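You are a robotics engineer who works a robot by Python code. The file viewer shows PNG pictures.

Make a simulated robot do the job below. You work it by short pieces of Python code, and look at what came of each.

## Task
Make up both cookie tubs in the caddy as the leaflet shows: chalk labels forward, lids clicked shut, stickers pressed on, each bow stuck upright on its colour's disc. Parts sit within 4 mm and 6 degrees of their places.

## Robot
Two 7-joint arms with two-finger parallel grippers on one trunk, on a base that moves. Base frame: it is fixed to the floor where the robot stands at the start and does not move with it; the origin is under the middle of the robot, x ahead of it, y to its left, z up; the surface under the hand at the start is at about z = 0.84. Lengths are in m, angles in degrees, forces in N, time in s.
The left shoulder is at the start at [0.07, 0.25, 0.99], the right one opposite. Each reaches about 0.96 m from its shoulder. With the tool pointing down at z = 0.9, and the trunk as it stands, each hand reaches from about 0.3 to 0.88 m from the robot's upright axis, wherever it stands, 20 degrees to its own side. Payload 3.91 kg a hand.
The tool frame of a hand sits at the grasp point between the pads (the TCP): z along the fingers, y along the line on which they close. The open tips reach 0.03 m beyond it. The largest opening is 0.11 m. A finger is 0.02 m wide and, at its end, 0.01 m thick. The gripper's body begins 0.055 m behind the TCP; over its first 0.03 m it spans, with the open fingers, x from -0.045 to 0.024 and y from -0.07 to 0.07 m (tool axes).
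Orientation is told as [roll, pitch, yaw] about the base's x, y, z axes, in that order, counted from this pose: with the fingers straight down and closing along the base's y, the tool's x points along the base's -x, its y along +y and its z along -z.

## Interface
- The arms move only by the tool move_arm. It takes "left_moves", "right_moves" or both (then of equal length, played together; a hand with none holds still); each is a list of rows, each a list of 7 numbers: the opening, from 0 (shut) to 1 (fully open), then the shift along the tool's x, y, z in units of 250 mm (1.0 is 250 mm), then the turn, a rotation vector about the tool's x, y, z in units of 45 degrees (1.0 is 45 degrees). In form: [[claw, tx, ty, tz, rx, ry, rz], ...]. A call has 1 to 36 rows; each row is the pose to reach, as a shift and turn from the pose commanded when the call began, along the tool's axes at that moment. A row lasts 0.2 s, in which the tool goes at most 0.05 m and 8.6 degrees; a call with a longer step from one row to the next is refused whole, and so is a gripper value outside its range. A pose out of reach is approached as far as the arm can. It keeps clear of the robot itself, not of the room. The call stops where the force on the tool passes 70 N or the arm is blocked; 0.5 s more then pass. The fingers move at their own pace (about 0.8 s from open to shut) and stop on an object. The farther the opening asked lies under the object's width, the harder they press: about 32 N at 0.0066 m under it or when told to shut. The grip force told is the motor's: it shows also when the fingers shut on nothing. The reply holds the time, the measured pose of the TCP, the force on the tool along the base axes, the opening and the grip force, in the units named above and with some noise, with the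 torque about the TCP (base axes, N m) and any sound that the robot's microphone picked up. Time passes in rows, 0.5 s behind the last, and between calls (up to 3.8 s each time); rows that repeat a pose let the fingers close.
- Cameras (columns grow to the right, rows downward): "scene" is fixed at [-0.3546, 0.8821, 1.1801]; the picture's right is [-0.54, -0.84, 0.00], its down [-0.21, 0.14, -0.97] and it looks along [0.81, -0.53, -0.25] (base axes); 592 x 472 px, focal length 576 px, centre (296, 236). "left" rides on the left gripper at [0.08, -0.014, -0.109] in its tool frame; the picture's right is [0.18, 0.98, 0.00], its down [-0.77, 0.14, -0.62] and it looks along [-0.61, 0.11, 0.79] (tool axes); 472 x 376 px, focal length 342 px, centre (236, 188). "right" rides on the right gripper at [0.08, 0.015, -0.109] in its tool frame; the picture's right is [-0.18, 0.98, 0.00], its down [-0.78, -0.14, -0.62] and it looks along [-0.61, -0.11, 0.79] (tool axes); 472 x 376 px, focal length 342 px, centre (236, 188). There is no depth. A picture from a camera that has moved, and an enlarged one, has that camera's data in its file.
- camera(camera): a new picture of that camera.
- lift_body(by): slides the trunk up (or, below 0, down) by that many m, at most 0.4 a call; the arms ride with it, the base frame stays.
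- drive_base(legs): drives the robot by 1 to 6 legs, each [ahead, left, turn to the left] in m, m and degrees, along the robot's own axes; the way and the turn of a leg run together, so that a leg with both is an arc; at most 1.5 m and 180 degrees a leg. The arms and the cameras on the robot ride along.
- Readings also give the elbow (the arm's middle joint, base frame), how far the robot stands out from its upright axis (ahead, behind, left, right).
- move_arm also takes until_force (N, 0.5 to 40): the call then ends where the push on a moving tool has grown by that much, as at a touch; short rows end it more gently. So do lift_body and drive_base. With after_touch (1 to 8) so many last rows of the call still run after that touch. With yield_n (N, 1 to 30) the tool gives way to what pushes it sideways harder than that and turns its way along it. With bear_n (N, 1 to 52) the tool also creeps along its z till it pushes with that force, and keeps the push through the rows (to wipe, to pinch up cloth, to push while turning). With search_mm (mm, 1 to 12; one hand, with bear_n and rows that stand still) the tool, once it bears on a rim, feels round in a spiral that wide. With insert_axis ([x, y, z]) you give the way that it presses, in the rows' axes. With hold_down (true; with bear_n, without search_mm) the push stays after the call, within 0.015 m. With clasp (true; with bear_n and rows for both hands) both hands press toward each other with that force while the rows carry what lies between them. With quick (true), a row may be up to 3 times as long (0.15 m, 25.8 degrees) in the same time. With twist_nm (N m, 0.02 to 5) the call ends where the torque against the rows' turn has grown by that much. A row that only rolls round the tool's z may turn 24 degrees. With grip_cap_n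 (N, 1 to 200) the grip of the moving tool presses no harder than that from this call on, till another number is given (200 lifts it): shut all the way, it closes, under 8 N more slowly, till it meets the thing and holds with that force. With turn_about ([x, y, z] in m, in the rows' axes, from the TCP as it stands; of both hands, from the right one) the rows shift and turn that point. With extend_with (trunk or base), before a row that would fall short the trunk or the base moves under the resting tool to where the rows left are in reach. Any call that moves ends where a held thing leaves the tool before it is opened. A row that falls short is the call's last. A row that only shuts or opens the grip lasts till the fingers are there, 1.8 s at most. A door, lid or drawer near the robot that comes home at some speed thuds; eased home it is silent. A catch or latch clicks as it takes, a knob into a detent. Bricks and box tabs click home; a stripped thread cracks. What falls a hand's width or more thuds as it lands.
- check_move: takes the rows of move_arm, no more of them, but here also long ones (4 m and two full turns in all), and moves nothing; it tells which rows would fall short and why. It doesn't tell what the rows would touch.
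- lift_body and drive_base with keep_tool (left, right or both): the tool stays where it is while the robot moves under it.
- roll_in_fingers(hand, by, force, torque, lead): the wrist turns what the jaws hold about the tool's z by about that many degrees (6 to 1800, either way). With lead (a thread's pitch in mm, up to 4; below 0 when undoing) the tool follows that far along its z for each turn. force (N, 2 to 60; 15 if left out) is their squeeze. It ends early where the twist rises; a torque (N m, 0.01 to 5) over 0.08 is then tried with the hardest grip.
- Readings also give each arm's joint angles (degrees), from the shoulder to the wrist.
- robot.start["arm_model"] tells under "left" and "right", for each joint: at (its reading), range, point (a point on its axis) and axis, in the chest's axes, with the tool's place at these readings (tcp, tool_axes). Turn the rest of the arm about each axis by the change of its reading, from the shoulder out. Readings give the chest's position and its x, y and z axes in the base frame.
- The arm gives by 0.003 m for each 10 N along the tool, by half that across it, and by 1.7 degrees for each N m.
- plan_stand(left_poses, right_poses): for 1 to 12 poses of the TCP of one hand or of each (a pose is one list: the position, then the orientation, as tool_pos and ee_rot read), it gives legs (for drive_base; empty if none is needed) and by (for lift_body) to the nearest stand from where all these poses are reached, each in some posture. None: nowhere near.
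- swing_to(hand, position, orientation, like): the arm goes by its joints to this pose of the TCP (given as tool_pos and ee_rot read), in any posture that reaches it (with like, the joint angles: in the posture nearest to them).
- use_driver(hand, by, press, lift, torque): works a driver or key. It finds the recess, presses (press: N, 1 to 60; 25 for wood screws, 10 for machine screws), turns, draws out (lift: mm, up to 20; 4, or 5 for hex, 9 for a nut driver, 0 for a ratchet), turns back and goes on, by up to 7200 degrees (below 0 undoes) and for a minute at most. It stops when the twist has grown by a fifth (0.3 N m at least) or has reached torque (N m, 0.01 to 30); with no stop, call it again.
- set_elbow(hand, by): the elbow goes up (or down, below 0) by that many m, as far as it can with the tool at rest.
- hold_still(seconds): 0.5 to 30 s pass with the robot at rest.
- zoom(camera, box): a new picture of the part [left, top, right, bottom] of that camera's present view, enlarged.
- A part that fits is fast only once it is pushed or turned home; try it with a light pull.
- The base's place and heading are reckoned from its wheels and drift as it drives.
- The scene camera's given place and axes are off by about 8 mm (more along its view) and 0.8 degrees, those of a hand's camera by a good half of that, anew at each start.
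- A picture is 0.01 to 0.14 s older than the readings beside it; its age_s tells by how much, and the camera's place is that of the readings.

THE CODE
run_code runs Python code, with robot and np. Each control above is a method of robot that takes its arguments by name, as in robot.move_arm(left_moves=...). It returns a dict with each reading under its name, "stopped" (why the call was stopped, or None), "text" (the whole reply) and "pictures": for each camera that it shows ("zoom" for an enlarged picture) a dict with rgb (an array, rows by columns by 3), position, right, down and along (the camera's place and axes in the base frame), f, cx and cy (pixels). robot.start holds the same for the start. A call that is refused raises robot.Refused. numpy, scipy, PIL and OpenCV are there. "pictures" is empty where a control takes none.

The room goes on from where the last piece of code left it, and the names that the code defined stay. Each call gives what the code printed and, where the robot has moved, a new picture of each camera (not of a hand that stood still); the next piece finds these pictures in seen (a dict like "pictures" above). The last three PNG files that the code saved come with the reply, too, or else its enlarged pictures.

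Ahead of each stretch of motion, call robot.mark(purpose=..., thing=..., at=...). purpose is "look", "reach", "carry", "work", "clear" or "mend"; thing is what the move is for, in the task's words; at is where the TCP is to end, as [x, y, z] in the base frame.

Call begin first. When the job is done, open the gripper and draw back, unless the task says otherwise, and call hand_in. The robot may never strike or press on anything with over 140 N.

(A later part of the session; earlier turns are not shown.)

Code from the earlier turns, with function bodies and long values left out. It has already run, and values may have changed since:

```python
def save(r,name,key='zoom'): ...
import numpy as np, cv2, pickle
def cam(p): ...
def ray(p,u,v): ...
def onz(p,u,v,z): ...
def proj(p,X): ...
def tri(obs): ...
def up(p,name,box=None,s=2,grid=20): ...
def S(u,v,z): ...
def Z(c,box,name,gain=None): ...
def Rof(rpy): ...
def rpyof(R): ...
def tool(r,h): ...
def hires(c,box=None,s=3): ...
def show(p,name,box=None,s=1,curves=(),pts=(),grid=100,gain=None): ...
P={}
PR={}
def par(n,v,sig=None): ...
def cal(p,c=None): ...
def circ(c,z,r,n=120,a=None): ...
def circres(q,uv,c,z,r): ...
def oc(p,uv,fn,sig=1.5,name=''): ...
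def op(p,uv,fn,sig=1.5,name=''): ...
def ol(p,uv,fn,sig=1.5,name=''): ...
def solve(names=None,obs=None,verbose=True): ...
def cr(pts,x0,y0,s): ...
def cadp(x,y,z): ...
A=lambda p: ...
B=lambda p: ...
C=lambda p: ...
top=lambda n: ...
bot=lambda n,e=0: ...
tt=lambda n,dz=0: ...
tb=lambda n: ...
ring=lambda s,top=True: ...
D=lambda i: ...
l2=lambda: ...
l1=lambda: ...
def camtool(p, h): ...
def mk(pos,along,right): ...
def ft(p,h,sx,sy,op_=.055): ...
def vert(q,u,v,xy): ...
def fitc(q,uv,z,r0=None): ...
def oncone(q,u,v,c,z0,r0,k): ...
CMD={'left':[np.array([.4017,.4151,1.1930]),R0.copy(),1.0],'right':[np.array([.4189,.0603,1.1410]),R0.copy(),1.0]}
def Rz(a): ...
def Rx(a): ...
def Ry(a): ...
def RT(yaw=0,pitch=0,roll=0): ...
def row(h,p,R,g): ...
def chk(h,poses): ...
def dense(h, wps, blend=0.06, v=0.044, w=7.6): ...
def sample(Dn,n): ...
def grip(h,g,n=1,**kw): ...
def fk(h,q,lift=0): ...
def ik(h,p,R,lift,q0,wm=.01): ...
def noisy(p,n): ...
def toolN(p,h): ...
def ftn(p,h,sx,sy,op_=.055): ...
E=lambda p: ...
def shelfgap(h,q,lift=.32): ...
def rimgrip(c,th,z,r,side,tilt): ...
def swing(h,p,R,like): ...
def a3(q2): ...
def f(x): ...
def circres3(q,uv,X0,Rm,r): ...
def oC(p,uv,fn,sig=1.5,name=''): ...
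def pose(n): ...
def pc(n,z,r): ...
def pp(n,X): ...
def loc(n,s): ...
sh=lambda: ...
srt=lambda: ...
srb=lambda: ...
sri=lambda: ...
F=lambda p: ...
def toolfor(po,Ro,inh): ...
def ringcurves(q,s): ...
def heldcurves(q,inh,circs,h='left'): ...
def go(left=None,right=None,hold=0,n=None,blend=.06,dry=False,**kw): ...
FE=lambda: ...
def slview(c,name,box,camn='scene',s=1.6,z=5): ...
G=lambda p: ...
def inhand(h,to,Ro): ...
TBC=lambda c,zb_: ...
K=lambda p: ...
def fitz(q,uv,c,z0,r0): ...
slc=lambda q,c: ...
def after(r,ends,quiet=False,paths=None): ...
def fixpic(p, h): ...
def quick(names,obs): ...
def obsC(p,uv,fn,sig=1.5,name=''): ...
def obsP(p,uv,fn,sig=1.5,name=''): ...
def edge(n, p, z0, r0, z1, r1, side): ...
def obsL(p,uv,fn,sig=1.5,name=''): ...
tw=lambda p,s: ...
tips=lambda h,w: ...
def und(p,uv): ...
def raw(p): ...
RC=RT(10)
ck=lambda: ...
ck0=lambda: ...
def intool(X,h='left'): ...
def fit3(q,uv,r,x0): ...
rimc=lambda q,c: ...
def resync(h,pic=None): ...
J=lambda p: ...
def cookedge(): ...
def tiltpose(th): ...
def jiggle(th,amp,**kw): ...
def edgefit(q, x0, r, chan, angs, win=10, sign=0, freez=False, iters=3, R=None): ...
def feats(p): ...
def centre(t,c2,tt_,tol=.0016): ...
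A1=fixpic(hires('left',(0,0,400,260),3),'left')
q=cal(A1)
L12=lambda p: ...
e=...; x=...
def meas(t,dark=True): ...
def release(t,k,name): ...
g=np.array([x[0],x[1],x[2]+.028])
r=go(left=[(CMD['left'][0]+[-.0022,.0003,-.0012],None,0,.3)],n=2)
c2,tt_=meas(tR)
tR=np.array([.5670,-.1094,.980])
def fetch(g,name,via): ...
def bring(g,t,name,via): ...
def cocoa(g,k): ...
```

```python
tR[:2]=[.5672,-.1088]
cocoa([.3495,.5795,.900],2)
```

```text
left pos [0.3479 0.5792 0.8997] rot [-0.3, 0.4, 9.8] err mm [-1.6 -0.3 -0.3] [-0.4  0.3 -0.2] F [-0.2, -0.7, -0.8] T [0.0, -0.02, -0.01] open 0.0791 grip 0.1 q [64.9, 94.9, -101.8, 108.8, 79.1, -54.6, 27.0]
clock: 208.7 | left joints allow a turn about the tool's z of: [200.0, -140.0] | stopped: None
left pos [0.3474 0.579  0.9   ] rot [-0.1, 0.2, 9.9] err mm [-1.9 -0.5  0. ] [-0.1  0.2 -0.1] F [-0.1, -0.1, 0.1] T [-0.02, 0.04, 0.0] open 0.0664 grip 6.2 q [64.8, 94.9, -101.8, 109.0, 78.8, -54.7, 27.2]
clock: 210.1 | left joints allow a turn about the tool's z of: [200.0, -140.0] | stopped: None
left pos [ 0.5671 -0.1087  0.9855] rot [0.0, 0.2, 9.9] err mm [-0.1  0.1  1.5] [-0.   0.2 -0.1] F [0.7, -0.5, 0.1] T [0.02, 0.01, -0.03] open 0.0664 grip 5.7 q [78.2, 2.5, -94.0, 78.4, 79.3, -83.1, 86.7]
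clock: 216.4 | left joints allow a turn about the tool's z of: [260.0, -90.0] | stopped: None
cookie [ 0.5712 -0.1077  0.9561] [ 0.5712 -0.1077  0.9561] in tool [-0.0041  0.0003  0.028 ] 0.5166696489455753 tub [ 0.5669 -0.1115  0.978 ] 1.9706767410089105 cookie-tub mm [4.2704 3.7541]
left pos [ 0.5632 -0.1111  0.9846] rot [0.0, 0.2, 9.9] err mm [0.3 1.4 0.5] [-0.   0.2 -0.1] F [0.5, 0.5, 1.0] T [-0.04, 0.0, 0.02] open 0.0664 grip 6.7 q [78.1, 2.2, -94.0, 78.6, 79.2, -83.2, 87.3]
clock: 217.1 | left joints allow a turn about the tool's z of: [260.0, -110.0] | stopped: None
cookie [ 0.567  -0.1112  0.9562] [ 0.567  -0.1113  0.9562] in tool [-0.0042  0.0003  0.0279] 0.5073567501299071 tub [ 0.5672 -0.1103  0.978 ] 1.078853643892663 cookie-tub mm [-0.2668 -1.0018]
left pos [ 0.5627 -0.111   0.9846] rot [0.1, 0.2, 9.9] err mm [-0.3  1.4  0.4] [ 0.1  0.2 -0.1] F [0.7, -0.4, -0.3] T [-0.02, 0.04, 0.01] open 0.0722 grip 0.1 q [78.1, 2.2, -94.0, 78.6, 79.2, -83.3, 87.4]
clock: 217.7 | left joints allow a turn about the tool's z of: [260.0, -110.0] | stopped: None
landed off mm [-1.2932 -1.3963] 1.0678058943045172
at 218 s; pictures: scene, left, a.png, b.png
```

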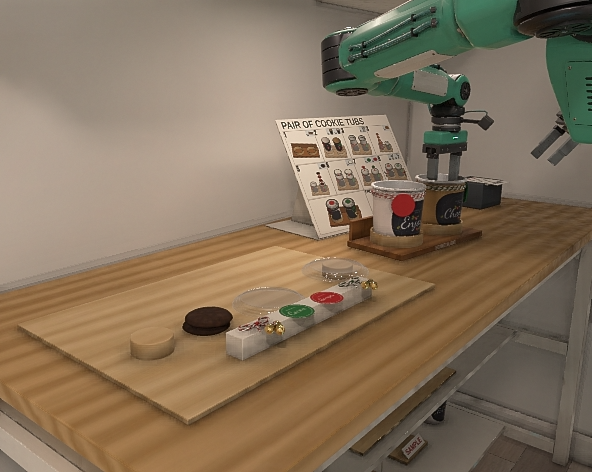

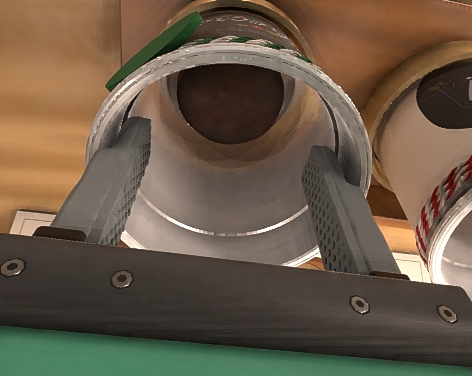

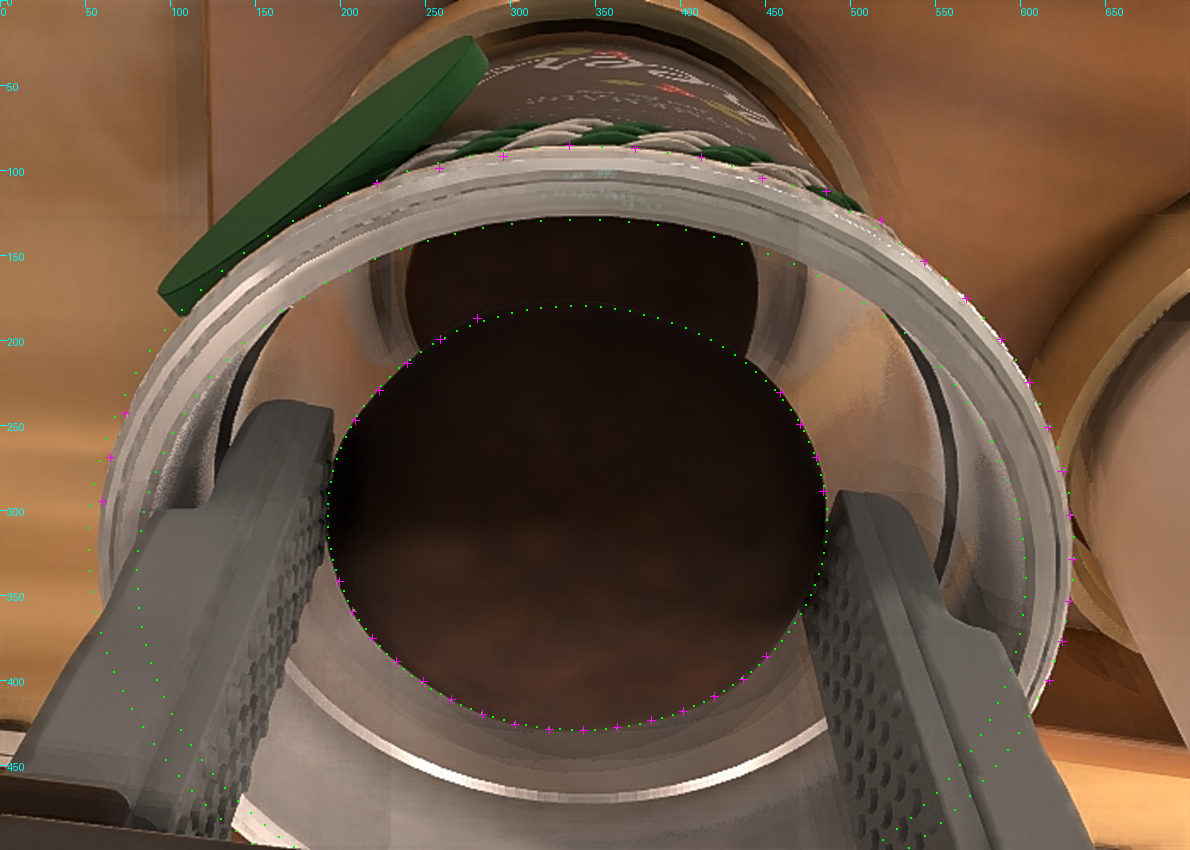

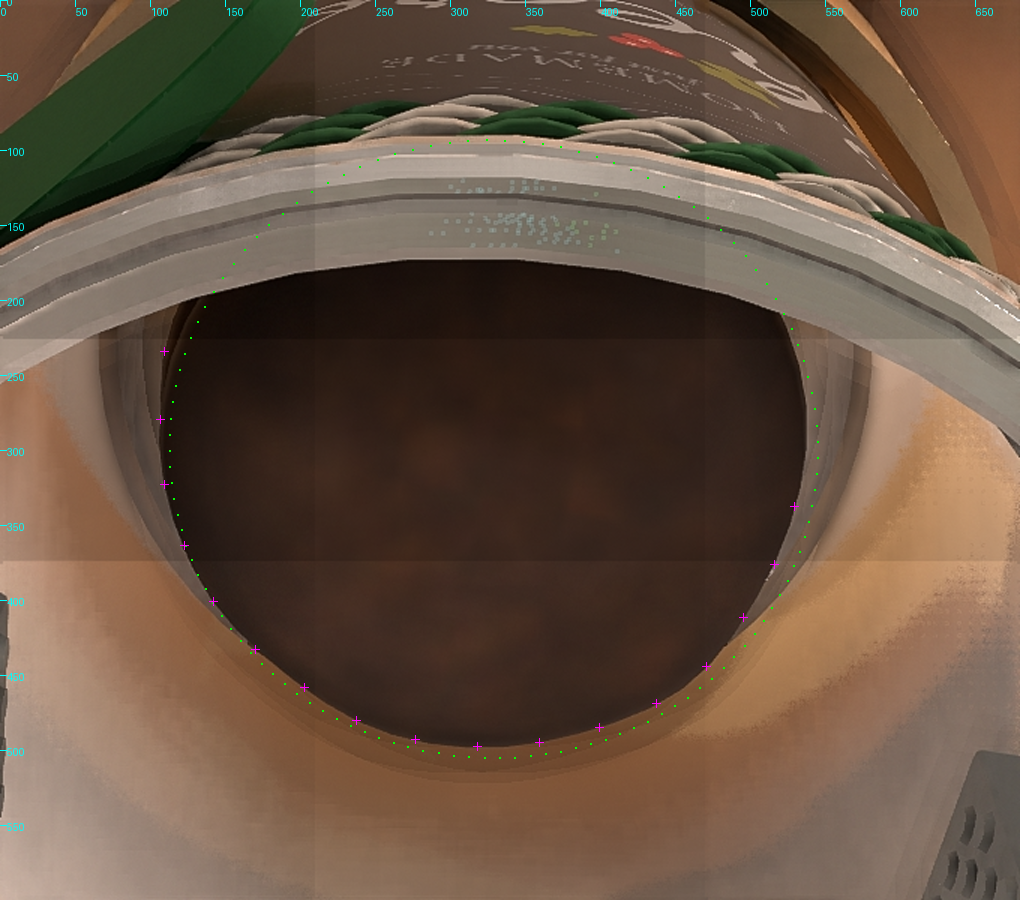

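```python
def meas(t):
    A=fixpic(hires('left',(60,0,410,250),2),'left');q=cal(A);br,lum=feats(A);yaw=rpyof(CMD['left'][1])[2]
    c,u1,e1=edgefit(q,CMD['left'][0]-[0,0,.028],.0338,lum,yaw+np.r_[-60:61:4,115:145:4,215:245:4],win=22,sign=1)
    c2,u1,e1=edgefit(q,c,.0338,lum,yaw+np.r_[-70:71:3,112:150:3,210:250:3],win=5,sign=1,freez=True)
    tt_,u2,e2=edgefit(q,[t[0],t[1],t[2]-.002],.0582,br,yaw+np.r_[85:212:3,246:272:1],win=18,sign=-1,freez=True,iters=4)
    show(A,'a.png',s=1.7,curves=[proj(q,circ(c2,c2[2],.0338)),proj(q,circ(tt_,tt_[2],.0582)),proj(q,circ(tt_,tt_[2]+.0025,.0522))],pts=np.r_[u1[::3],u2[::3]],grid=50)
    print('cookie',c,c2,'in tool',intool(c2),e1,'tub',tt_,e2,'cookie-tub mm',(c2-tt_)[:2]*1000);assert abs(tt_[2]-.978)<.0035;return c2,tt_
cocoa([.347,.575,.889],3)
```

```text
left pos [0.3457 0.5742 0.8878] rot [0.1, 0.1, 10.4] err mm [-1.3 -0.8 -1.2] [0.1 0.1 0.4] F [0.2, -0.1, -0.6] T [0.02, -0.01, 0.03] open 0.0793 grip 0.0 q [63.3, 93.8, -102.1, 108.8, 77.4, -53.0, 29.3]
clock: 223.5 | left joints allow a turn about the tool's z of: [200.0, -140.0] | stopped: None
left pos [0.3458 0.5743 0.8879] rot [0.1, 0.3, 10.3] err mm [-1.  -0.6 -1. ] [0.  0.3 0.3] F [0.7, 0.9, 1.7] T [0.03, 0.01, -0.01] open 0.0669 grip 7.0 q [63.3, 93.7, -102.0, 108.6, 77.7, -53.1, 29.1]
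clock: 224.7 | left joints allow a turn about the tool's z of: [200.0, -140.0] | stopped: None
left pos [ 0.5685 -0.1093  0.9856] rot [0.1, 0.1, 10.0] err mm [ 1.3 -0.5  1.6] [ 0.1  0.1 -0. ] F [0.1, -0.4, -0.3] T [0.01, -0.03, -0.01] open 0.0669 grip 6.6 q [78.6, 2.3, -94.6, 78.1, 79.8, -82.6, 86.9]
clock: 230.8 | left joints allow a turn about the tool's z of: [260.0, -90.0] | stopped: None
cookie [ 0.5702 -0.1085  0.9561] [ 0.569  -0.1087  0.9575] in tool [-0.0017 -0.0001  0.0266] 0.5174672033589327 tub [ 0.5672 -0.1097  0.9761] 0.5875774868913093 cookie-tub mm [1.8507 1.0749]
left pos [ 0.5656 -0.1086  0.9855] rot [0.1, 0.1, 10.0] err mm [0.1 1.3 1.4] [ 0.1  0.1 -0. ] F [0.3, 0.4, -0.5] T [0.01, -0.02, -0.02] open 0.0669 grip 7.0 q [78.6, 2.4, -94.6, 78.4, 79.7, -82.7, 87.2]
clock: 231.7 | left joints allow a turn about the tool's z of: [260.0, -110.0] | stopped: None
cookie [ 0.5684 -0.1093  0.9562] [ 0.5672 -0.1096  0.9577] in tool [-0.0017 -0.0001  0.0266] 0.8981216149052886 tub [ 0.5672 -0.1107  0.9765] 0.9239773520431522 cookie-tub mm [0.0266 1.1769]
left pos [ 0.566  -0.1089  0.9854] rot [0.1, 0.2, 10.0] err mm [0.5 0.9 1.2] [ 0.1  0.2 -0. ] F [0.1, -0.6, 0.4] T [-0.03, 0.01, 0.02] open 0.0731 grip 0.1 q [78.6, 2.3, -94.6, 78.2, 79.7, -82.7, 87.1]
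clock: 232.0 | left joints allow a turn about the tool's z of: [260.0, -110.0] | stopped: None
landed off mm [-0.6873  0.9584] 1.71795010060512
at 232 s; pictures: scene, left, a.png, b.png
```

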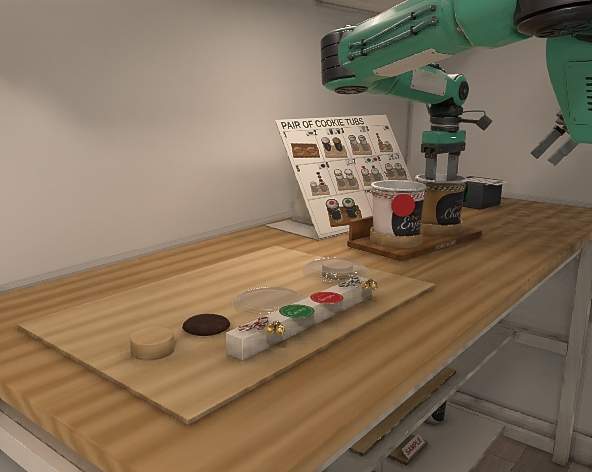

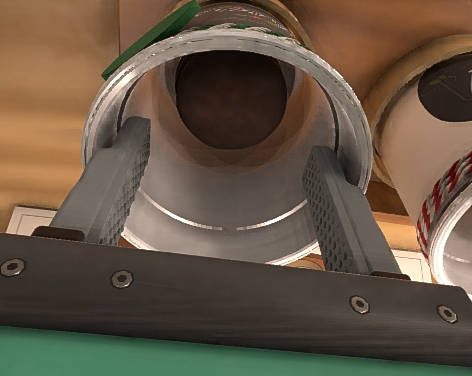

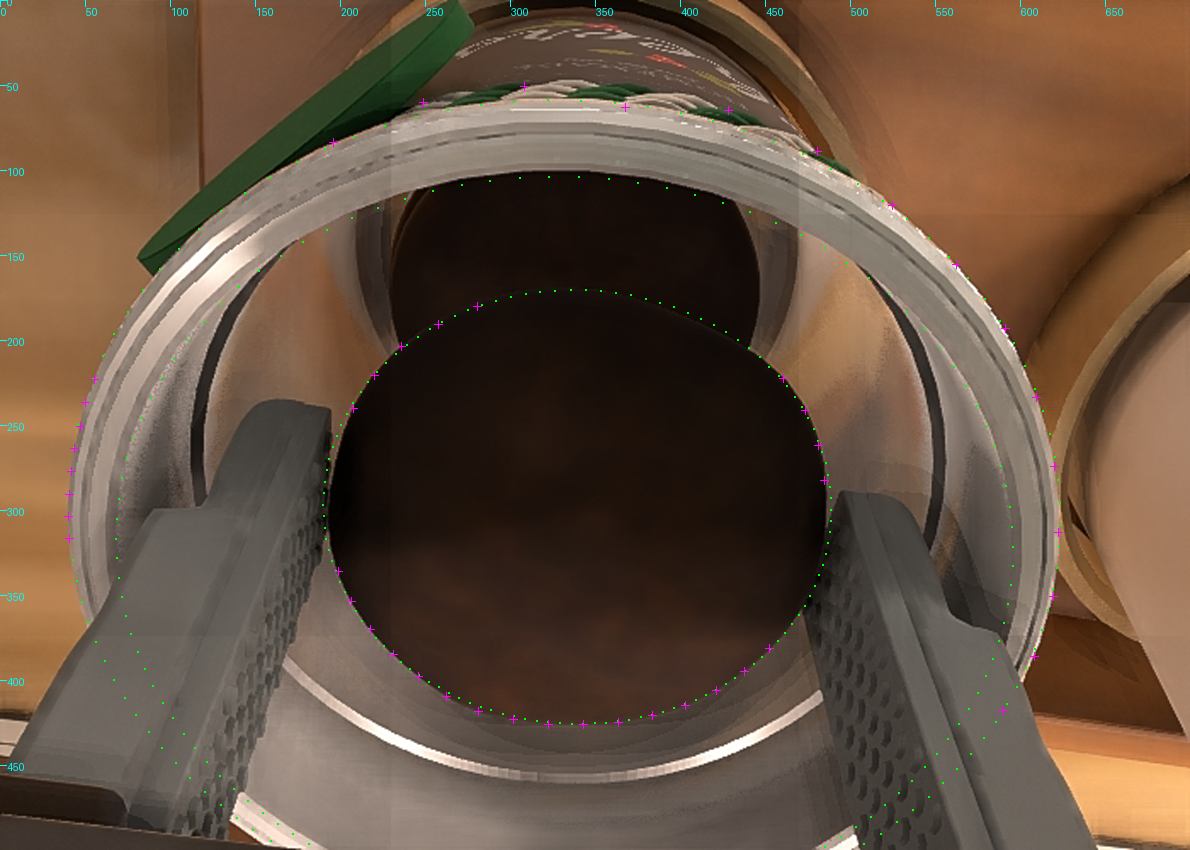

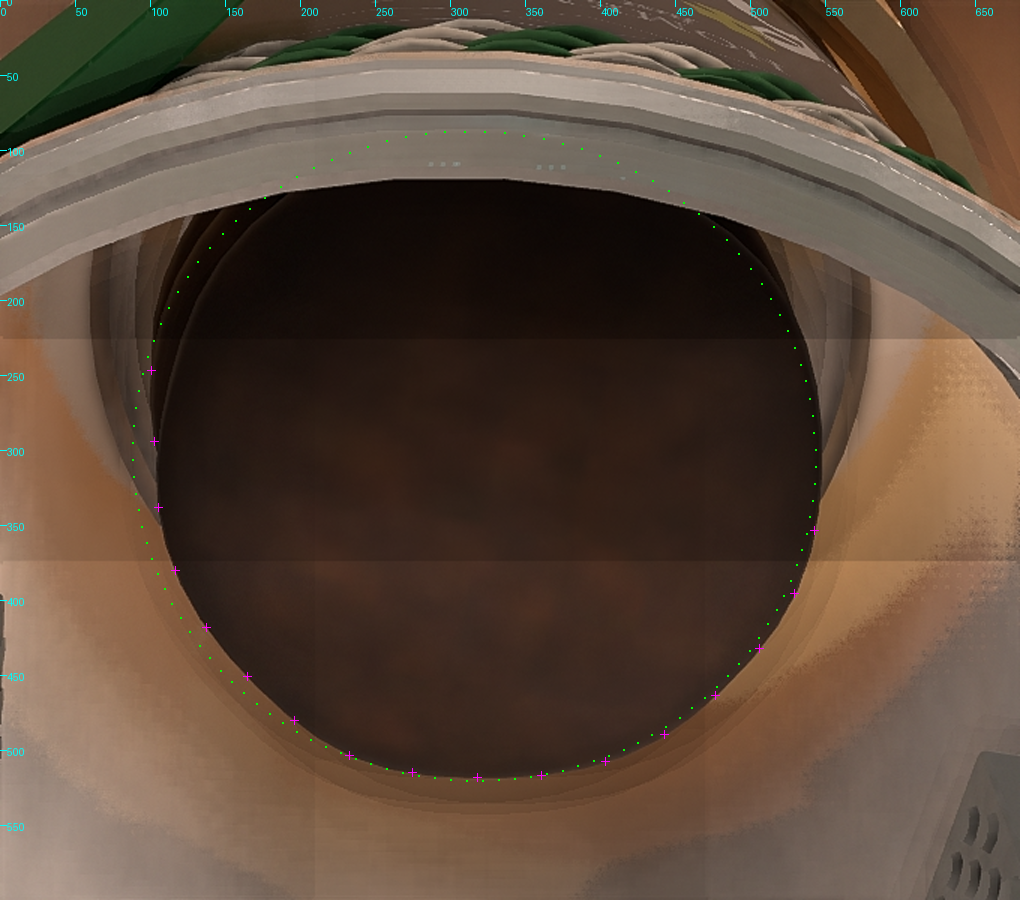

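```python
tR[:2]=[.5665,-.1098]
cocoa([.3485,.5795,.8805],4)
```

```text
left pos [0.3485 0.5799 0.8787] rot [0.0, -0.1, 9.9] err mm [ 0.   0.4 -1.8] [ 0.  -0.1 -0.1] F [-0.2, -0.3, -0.5] T [-0.01, 0.01, -0.02] open 0.0795 grip 0.1 q [62.0, 93.0, -101.7, 107.0, 78.0, -51.6, 27.9]
clock: 237.8 | left joints allow a turn about the tool's z of: [200.0, -140.0] | stopped: None
left pos [0.3486 0.58   0.8785] rot [-0.2, 0.2, 9.9] err mm [ 0.1  0.5 -1.8] [-0.2  0.2 -0.1] F [-0.3, 0.1, -0.2] T [0.0, 0.0, -0.01] open 0.0673 grip 7.1 q [61.9, 92.9, -101.7, 106.9, 78.3, -51.8, 27.7]
clock: 239.0 | left joints allow a turn about the tool's z of: [200.0, -140.0] | stopped: None
left pos [ 0.5654 -0.1087  0.984 ] rot [-0.1, 0.1, 9.9] err mm [-1.1  1.1  0. ] [-0.1  0.1 -0.1] F [0.6, 0.1, -0.2] T [0.0, 0.03, -0.02] open 0.0673 grip 7.5 q [75.6, 2.6, -90.5, 78.7, 76.1, -85.8, 86.5]
clock: 245.3 | left joints allow a turn about the tool's z of: [260.0, -90.0] | stopped: None
cookie [ 0.5669 -0.1092  0.956 ] [ 0.5673 -0.109   0.9553] in tool [-0.001   0.0005  0.0287] 0.9993547683241473 tub [ 0.5686 -0.1106  0.9772] 0.9195127448262759 cookie-tub mm [-1.3615  1.538 ]
left pos [ 0.5684 -0.1111  0.9832] rot [-0.1, 0.2, 9.9] err mm [ 0.7  0.1 -0.8] [-0.1  0.2 -0.1] F [0.3, 0.2, 0.4] T [-0.04, -0.02, 0.01] open 0.0673 grip 7.6 q [75.6, 2.2, -90.4, 77.9, 76.2, -85.9, 86.2]
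clock: 246.0 | left joints allow a turn about the tool's z of: [250.0, -90.0] | stopped: None
cookie [ 0.5684 -0.1107  0.9559] [ 0.5688 -0.1106  0.9552] in tool [-0.0011  0.0004  0.0288] 0.9753579395543104 tub [ 0.5682 -0.1101  0.9775] 0.582571705311205 cookie-tub mm [ 0.6044 -0.4139]
left pos [ 0.5686 -0.1116  0.9832] rot [0.0, 0.1, 9.9] err mm [ 0.8 -0.4 -0.7] [-0.   0.1 -0.1] F [-0.3, 0.0, -0.8] T [-0.02, 0.02, 0.02] open 0.0727 grip 0.0 q [75.6, 2.1, -90.4, 77.7, 76.2, -85.9, 86.1]
clock: 246.6 | left joints allow a turn about the tool's z of: [250.0, -90.0] | stopped: None
landed off mm [-0.5597 -0.6061] 0.991271976269948
at 247 s; pictures: scene, a.png, b.png
```

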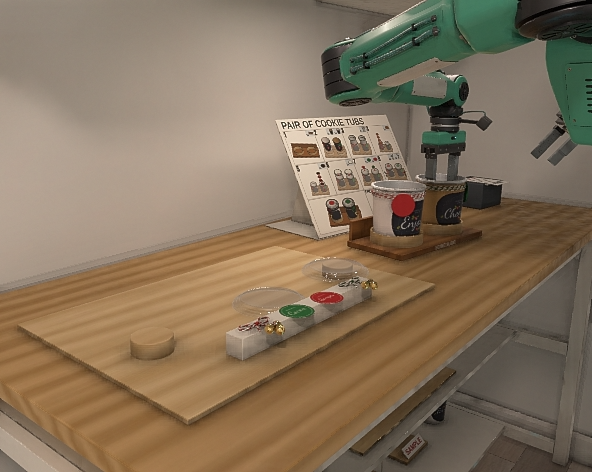

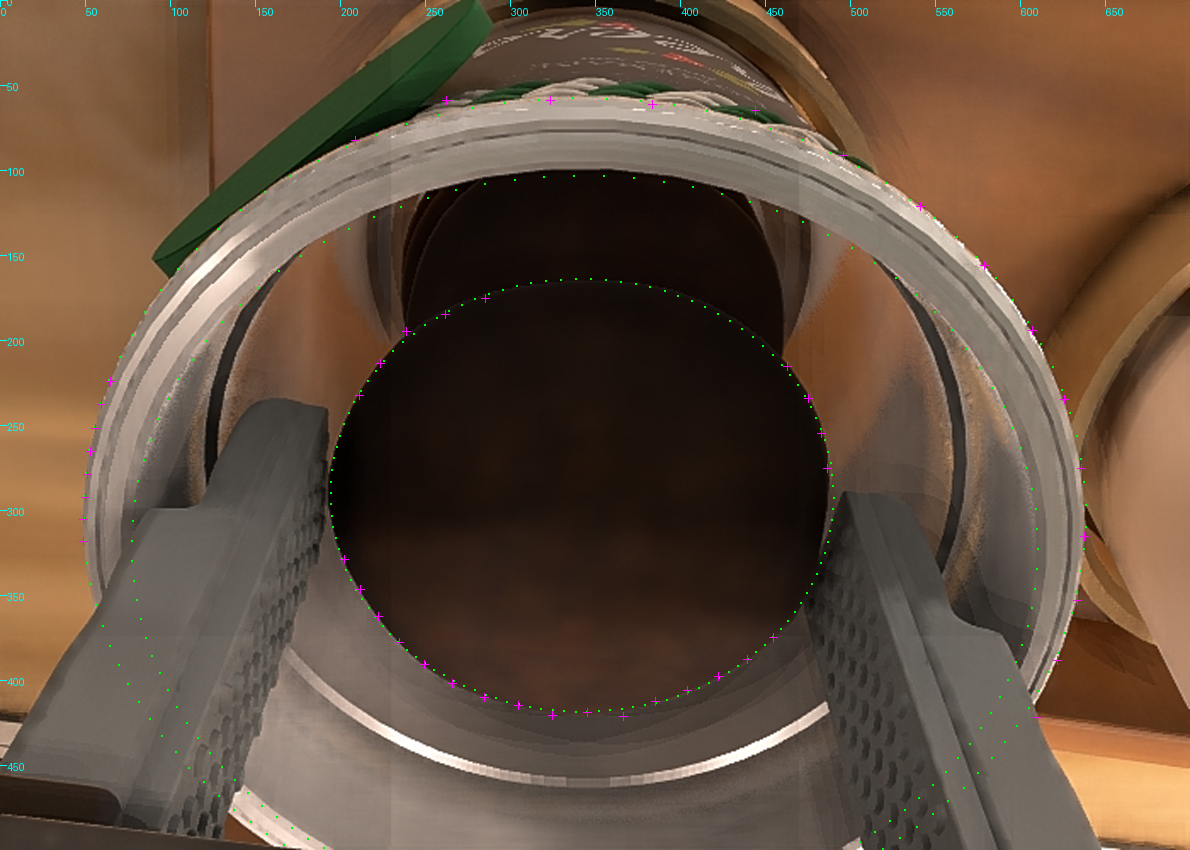

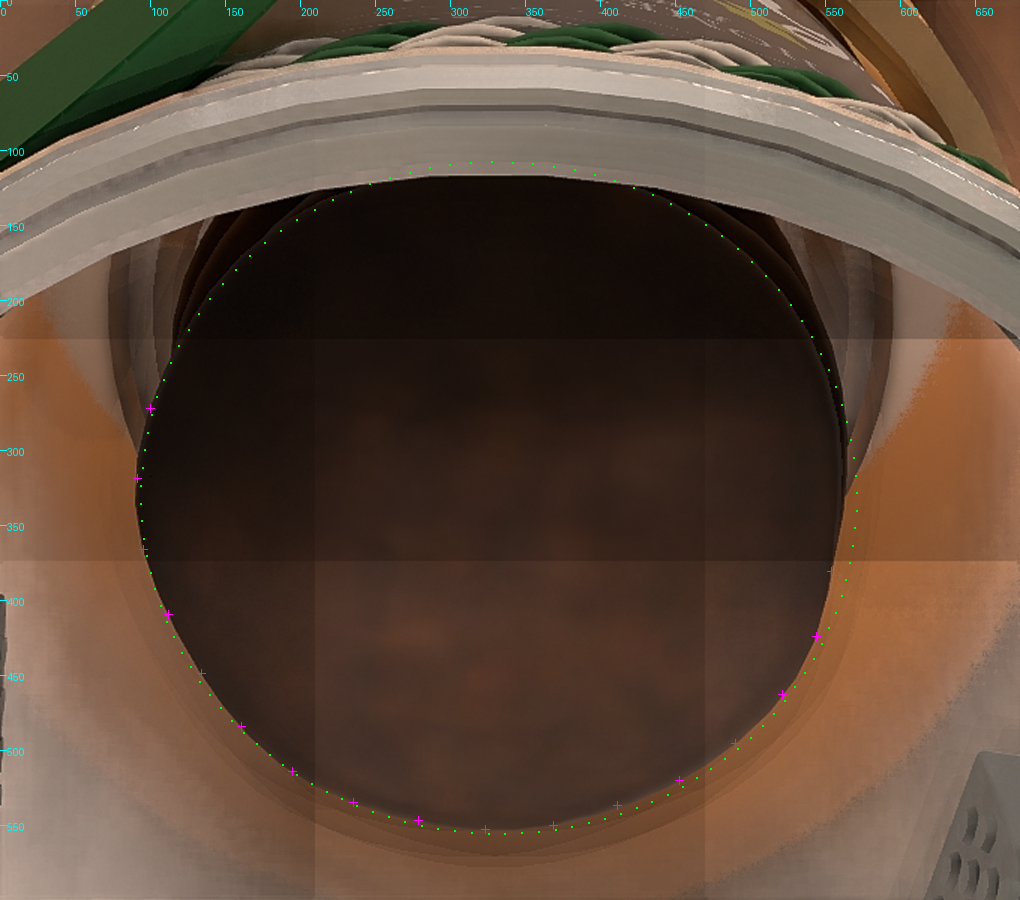

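```python
def avgzoom(c,box,n=3):
    ps=[robot.zoom(camera=c,box=list(box))['pictures']['zoom'] for i in range(n)];p=dict(ps[0]);p['rgb']=np.mean([x['rgb'] for x in ps],0).astype(np.uint8);p['cam']=c;return p
Z1=avgzoom('scene',(226,280,276,320),1);q=cal(Z1);print(Z1['f'])
c=P['lid1'];zb=P['zb'][0]
v=c-np.array(q['position'][:2]);v/=np.linalg.norm(v);sd=np.array([-v[1],v[0]])
grid=[[*(c+sd*r),zb+z] for r in np.arange(.044,.0621,.002) for z in np.arange(0,.0141,.002)]
show(Z1,'a.png',box=(60,60,400,400),s=3.5,gain=3,curves=[proj(q,grid)],grid=50)
Z2=avgzoom('scene',(296,250,346,290),1);show(Z2,'b.png',s=2,gain=3,grid=50)
Z3=avgzoom('right',(405,82,472,136),1);show(Z3,'c.png',s=2.5,gain=2,grid=50)
```

```text
6797.7
at 247 s; pictures: a.png, b.png, c.png
```

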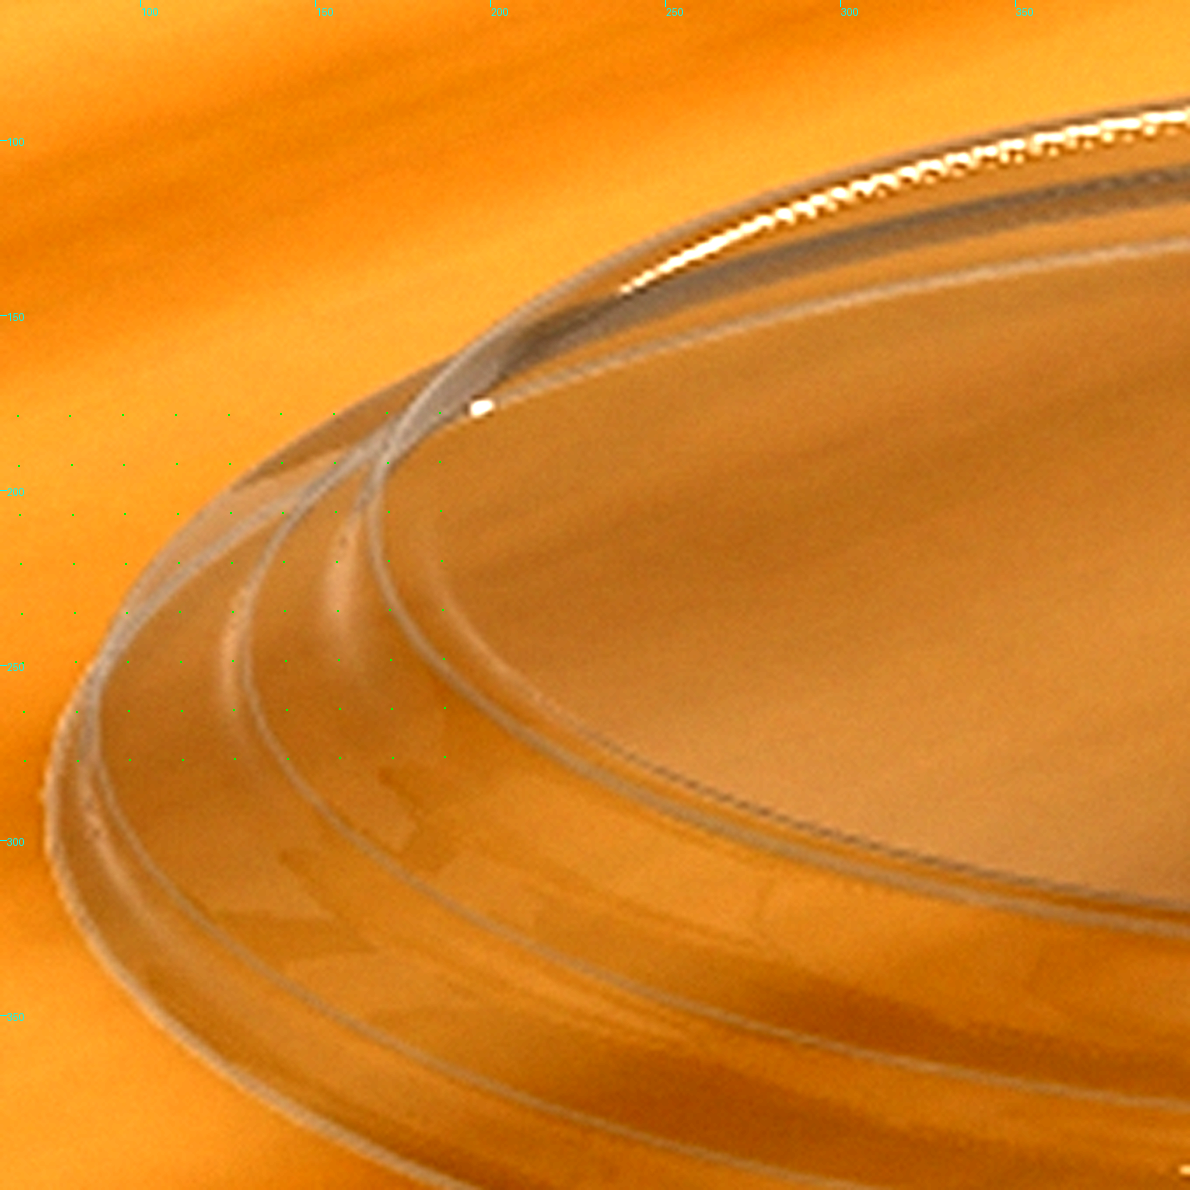

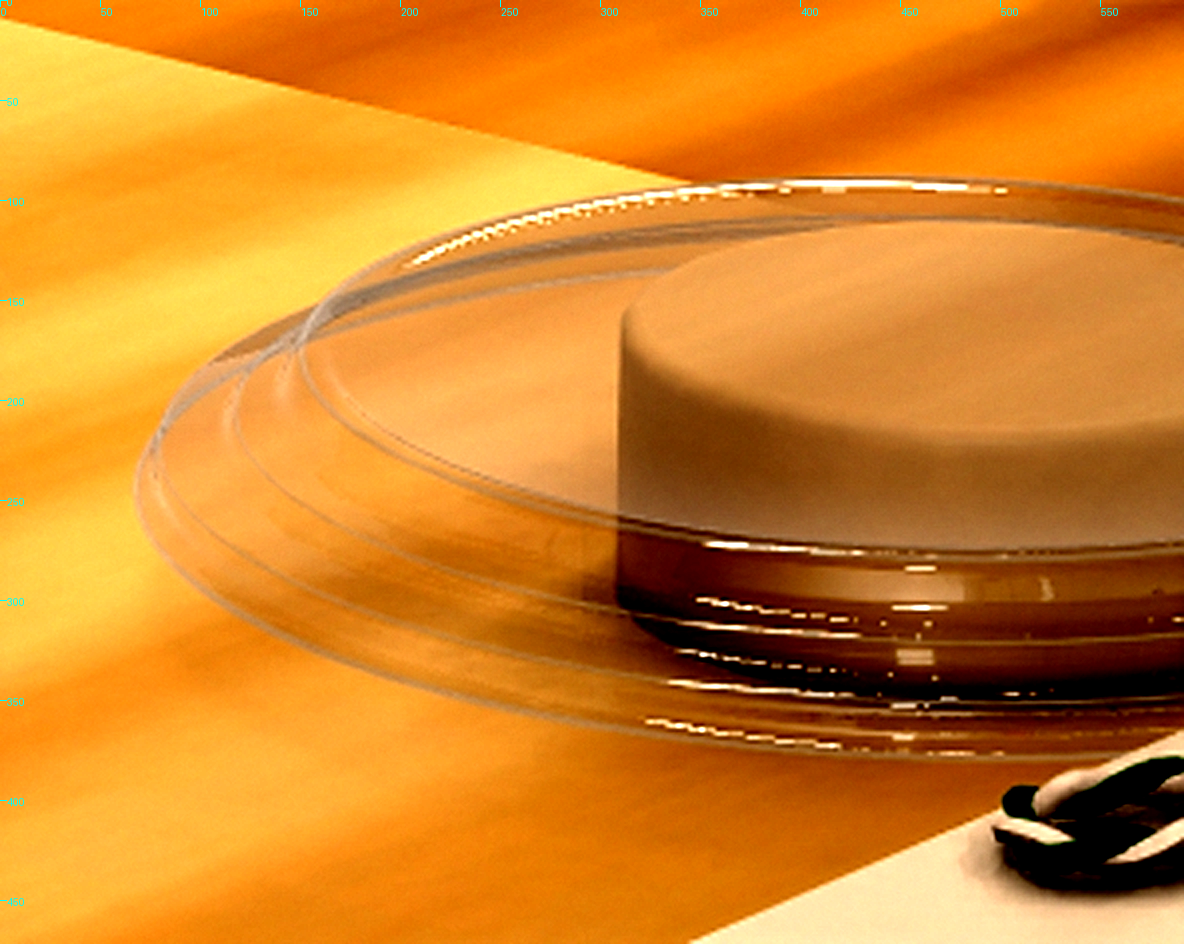

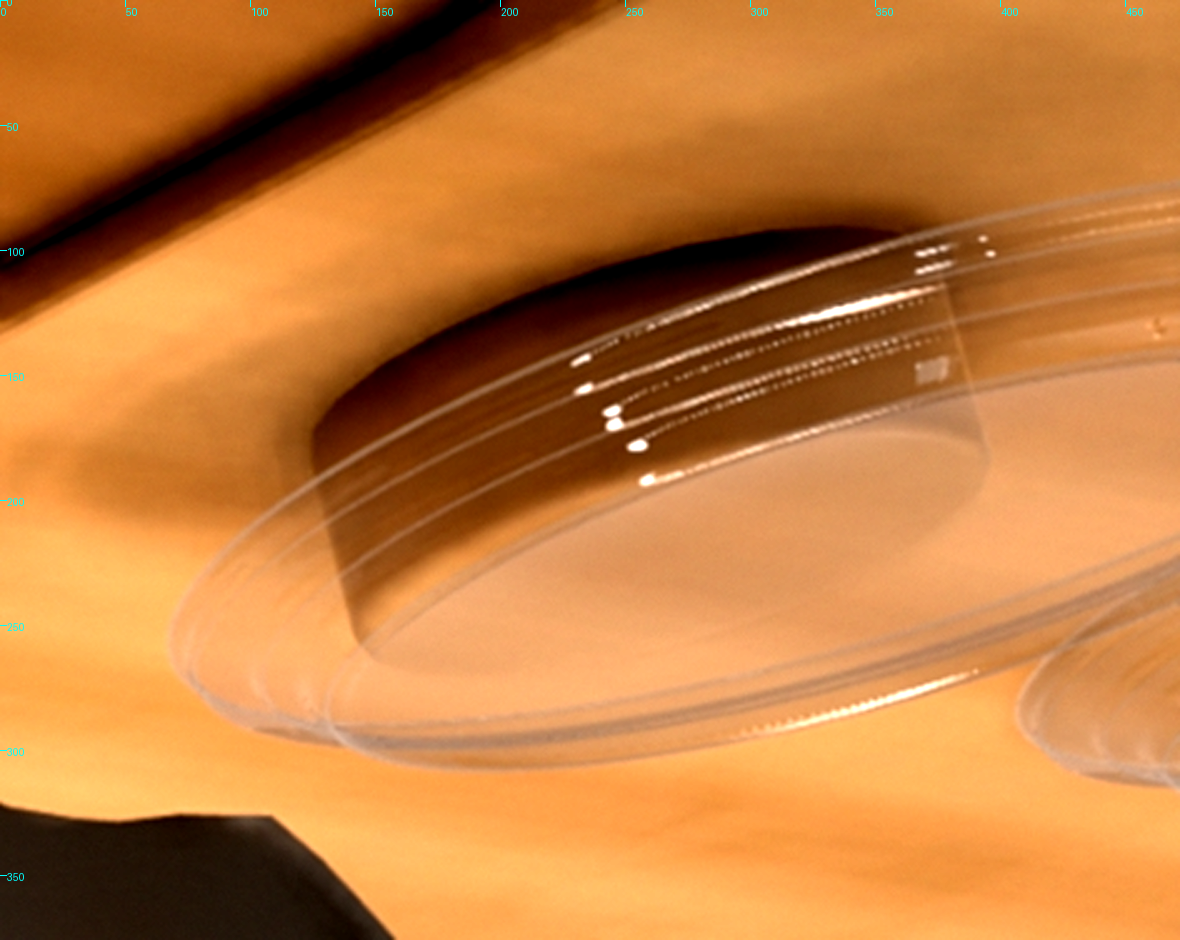

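```python
p0,Rc,g0=CMD['left'];cl=np.array([.382,.455,.925])
robot.mark(purpose='reach',thing='first lid',at=[.382,.455,.887])
r=go(left=[(np.r_[p0[:2],1.035],Rc,g0,.6),((.50,.13,1.04),RC,.9),(cl+[.015,-.05,.04],RC,.96),(cl,RC,.96,.6)],blend=.025)
A1=fixpic(hires('left',(80,0,390,230),4),'left');q=cal(A1);show(A1,'a.png',s=1.1,grid=50,gain=1.6)
A2=hires('scene',(222,255,322,335),6);q=cal(A2);show(A2,'b.png',s=1.8,pts=proj(q,tips('left',.1076)),grid=50)
```

```text
left pos [0.3822 0.4538 0.9248] rot [-0.2, 0.3, 10.2] err mm [ 0.2 -1.2 -0.2] [-0.2  0.3  0.2] F [-0.1, -0.4, 0.3] T [0.01, -0.02, 0.02] open 0.1077 grip 0.1 q [60.9, 86.0, -92.3, 120.6, 71.2, -64.4, 49.1]
clock: 251.5 | left joints allow a turn about the tool's z of: [220.0, -120.0] | stopped: None
at 252 s; pictures: scene, left, a.png, b.png
```

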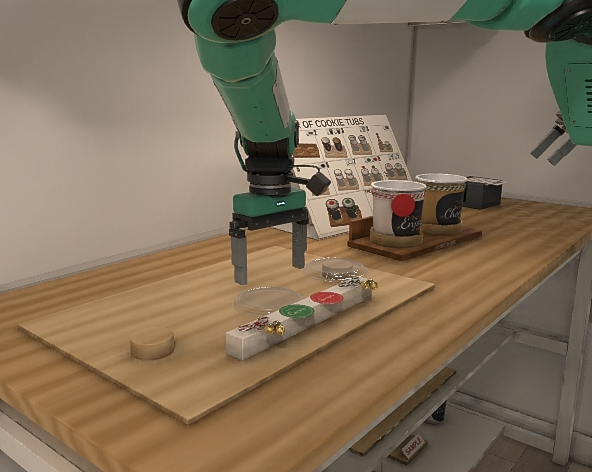

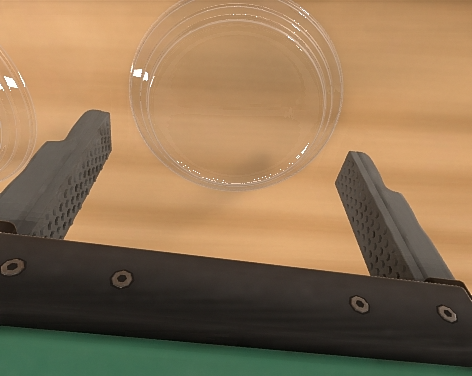

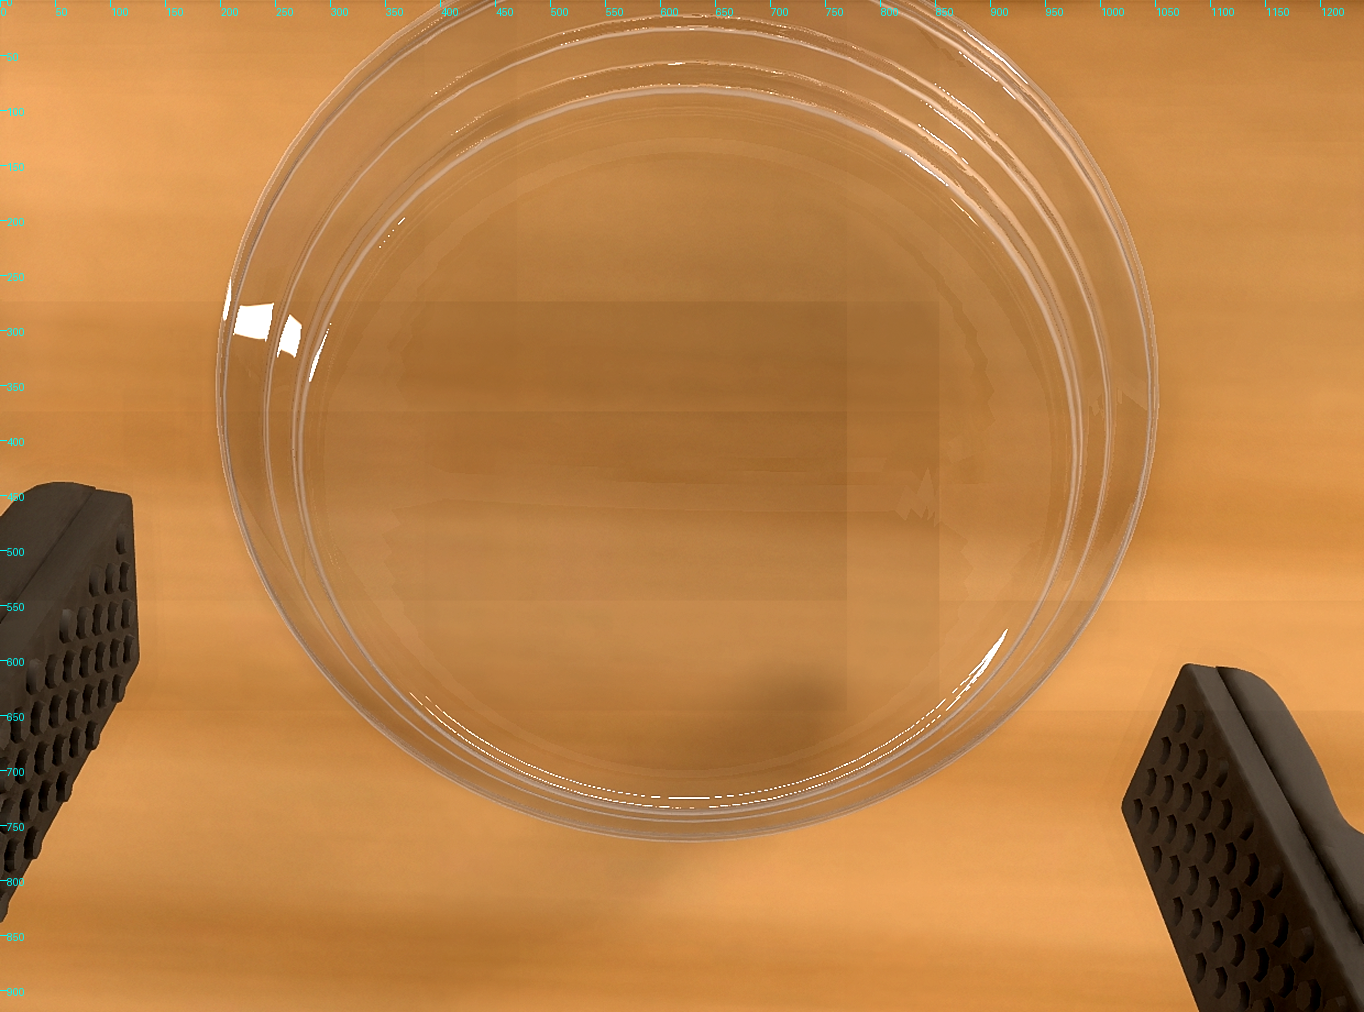

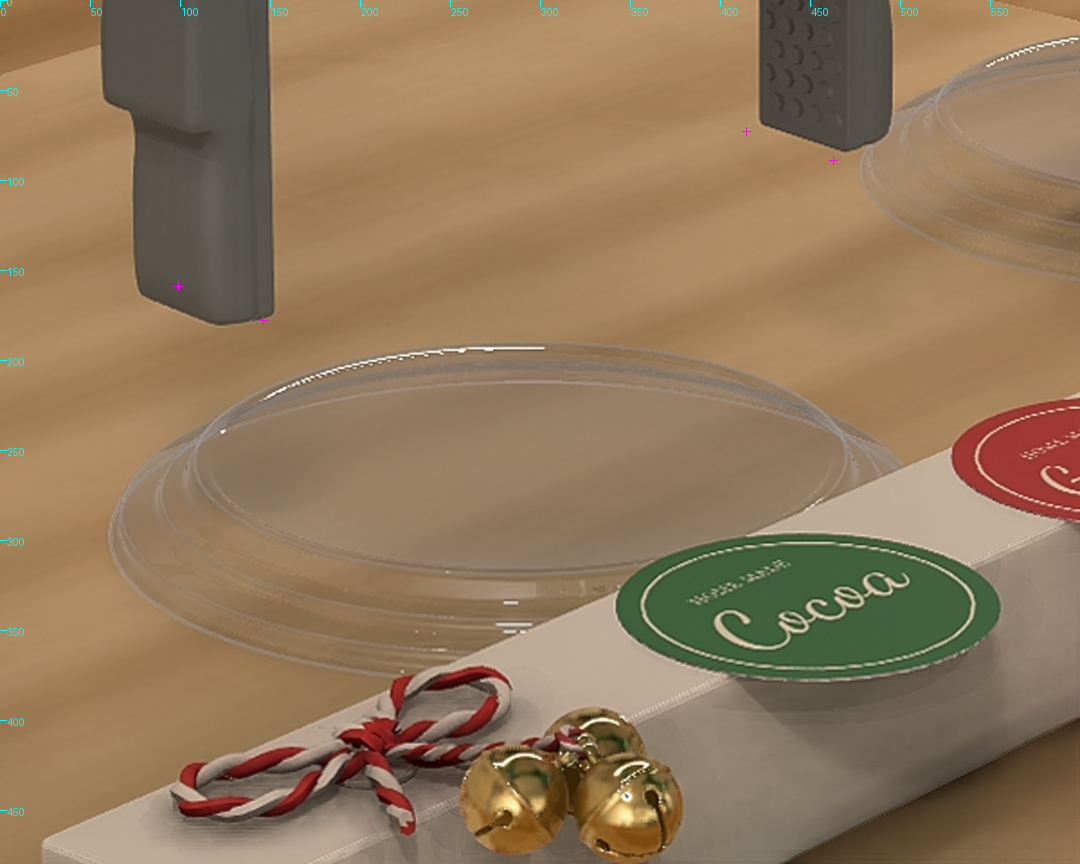

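```python
noisy(A1,'L1');PR['_L1'][1][:3]=.002
par('lc',[.382,.455,.849]);par('lp',[.0595,.052,.006,.047,.0115]);M18=lambda p:np.array(p)/1.8
c_o=lambda:(P['lc'],P['lc'][2],P['lp'][0]);c_m=lambda:(P['lc'],P['lc'][2]+P['lp'][2],P['lp'][1]);c_t=lambda:(P['lc'],P['lc'][2]+P['lp'][4],P['lp'][3])
O=[('c',A1,J([(216,400),(300,128),(440,10),(1158,390),(1085,140),(960,15),(290,640)]),c_o,2,'o'),
('c',A1,J([(265,430),(690,29),(1110,430),(400,135),(980,125),(690,821)]),c_m,2,'m'),
('c',A1,J([(299,440),(690,91),(1077,450),(420,192),(950,182),(690,808)]),c_t,2,'t'),
('c',A2,M18([(108,535),(200,628),(380,673)]),c_o,1.5,'os'),('c',A2,M18([(158,495),(260,577),(500,617)]),c_m,1.5,'ms'),('c',A2,M18([(196,460),(848,455),(520,573),(330,552),(540,343)]),c_t,1.5,'ts'),
obsP(A2,M18([(274,315)]),ftn(A1,'left',1,1,.0548),1.5,'f'),obsP(A2,M18([(846,151)]),ftn(A1,'left',1,-1,.0548),1.5,'f'),obsP(A2,M18([(759,124)]),ftn(A1,'left',-1,-1,.0548),1.5,'f')]
solve(['lc','lp','_L1'],O);off=toolN(A1,'left')[0]-CMD['left'][0];print(off,P['lc']-off)
```

```text
lc [0.3804 0.4553 0.8496] +- [0.0017 0.0009 0.0008]
lp [0.0599 0.0524 0.0062 0.0472 0.0105] +- [0.0002 0.0002 0.0004 0.0001 0.0004]
big: [('o', 'left', np.float64(5.6)), ('m', 'left', np.float64(7.3))] rms 1.0856520532657097
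[-0.0001 -0.0019  0.0009] [0.3805 0.4572 0.8487]
at 252 s; pictures: none, as the robot has not moved
```

```python
import inspect
print(CMD['left'][0], rpyof(CMD['left'][1]), CMD['left'][2])
r=robot.camera(camera='left')
from PIL import Image
Image.fromarray(r['pictures']['left']['rgb']).resize((944,752),Image.LANCZOS).save('a.png')
r2=robot.camera(camera='scene')
Image.fromarray(r2['pictures']['scene']['rgb']).resize((1184,944),Image.LANCZOS).save('b.png')
r3=robot.camera(camera='right')
Image.fromarray(r3['pictures']['right']['rgb']).resize((944,752),Image.LANCZOS).save('c.png')
print(r['text'])
```

```text
<lambda> (h, w)
[0.382  0.4549 0.925 ] [ 0.  0. 10.] 0.96
taken
at 252 s; pictures: a.png, b.png, c.png
```

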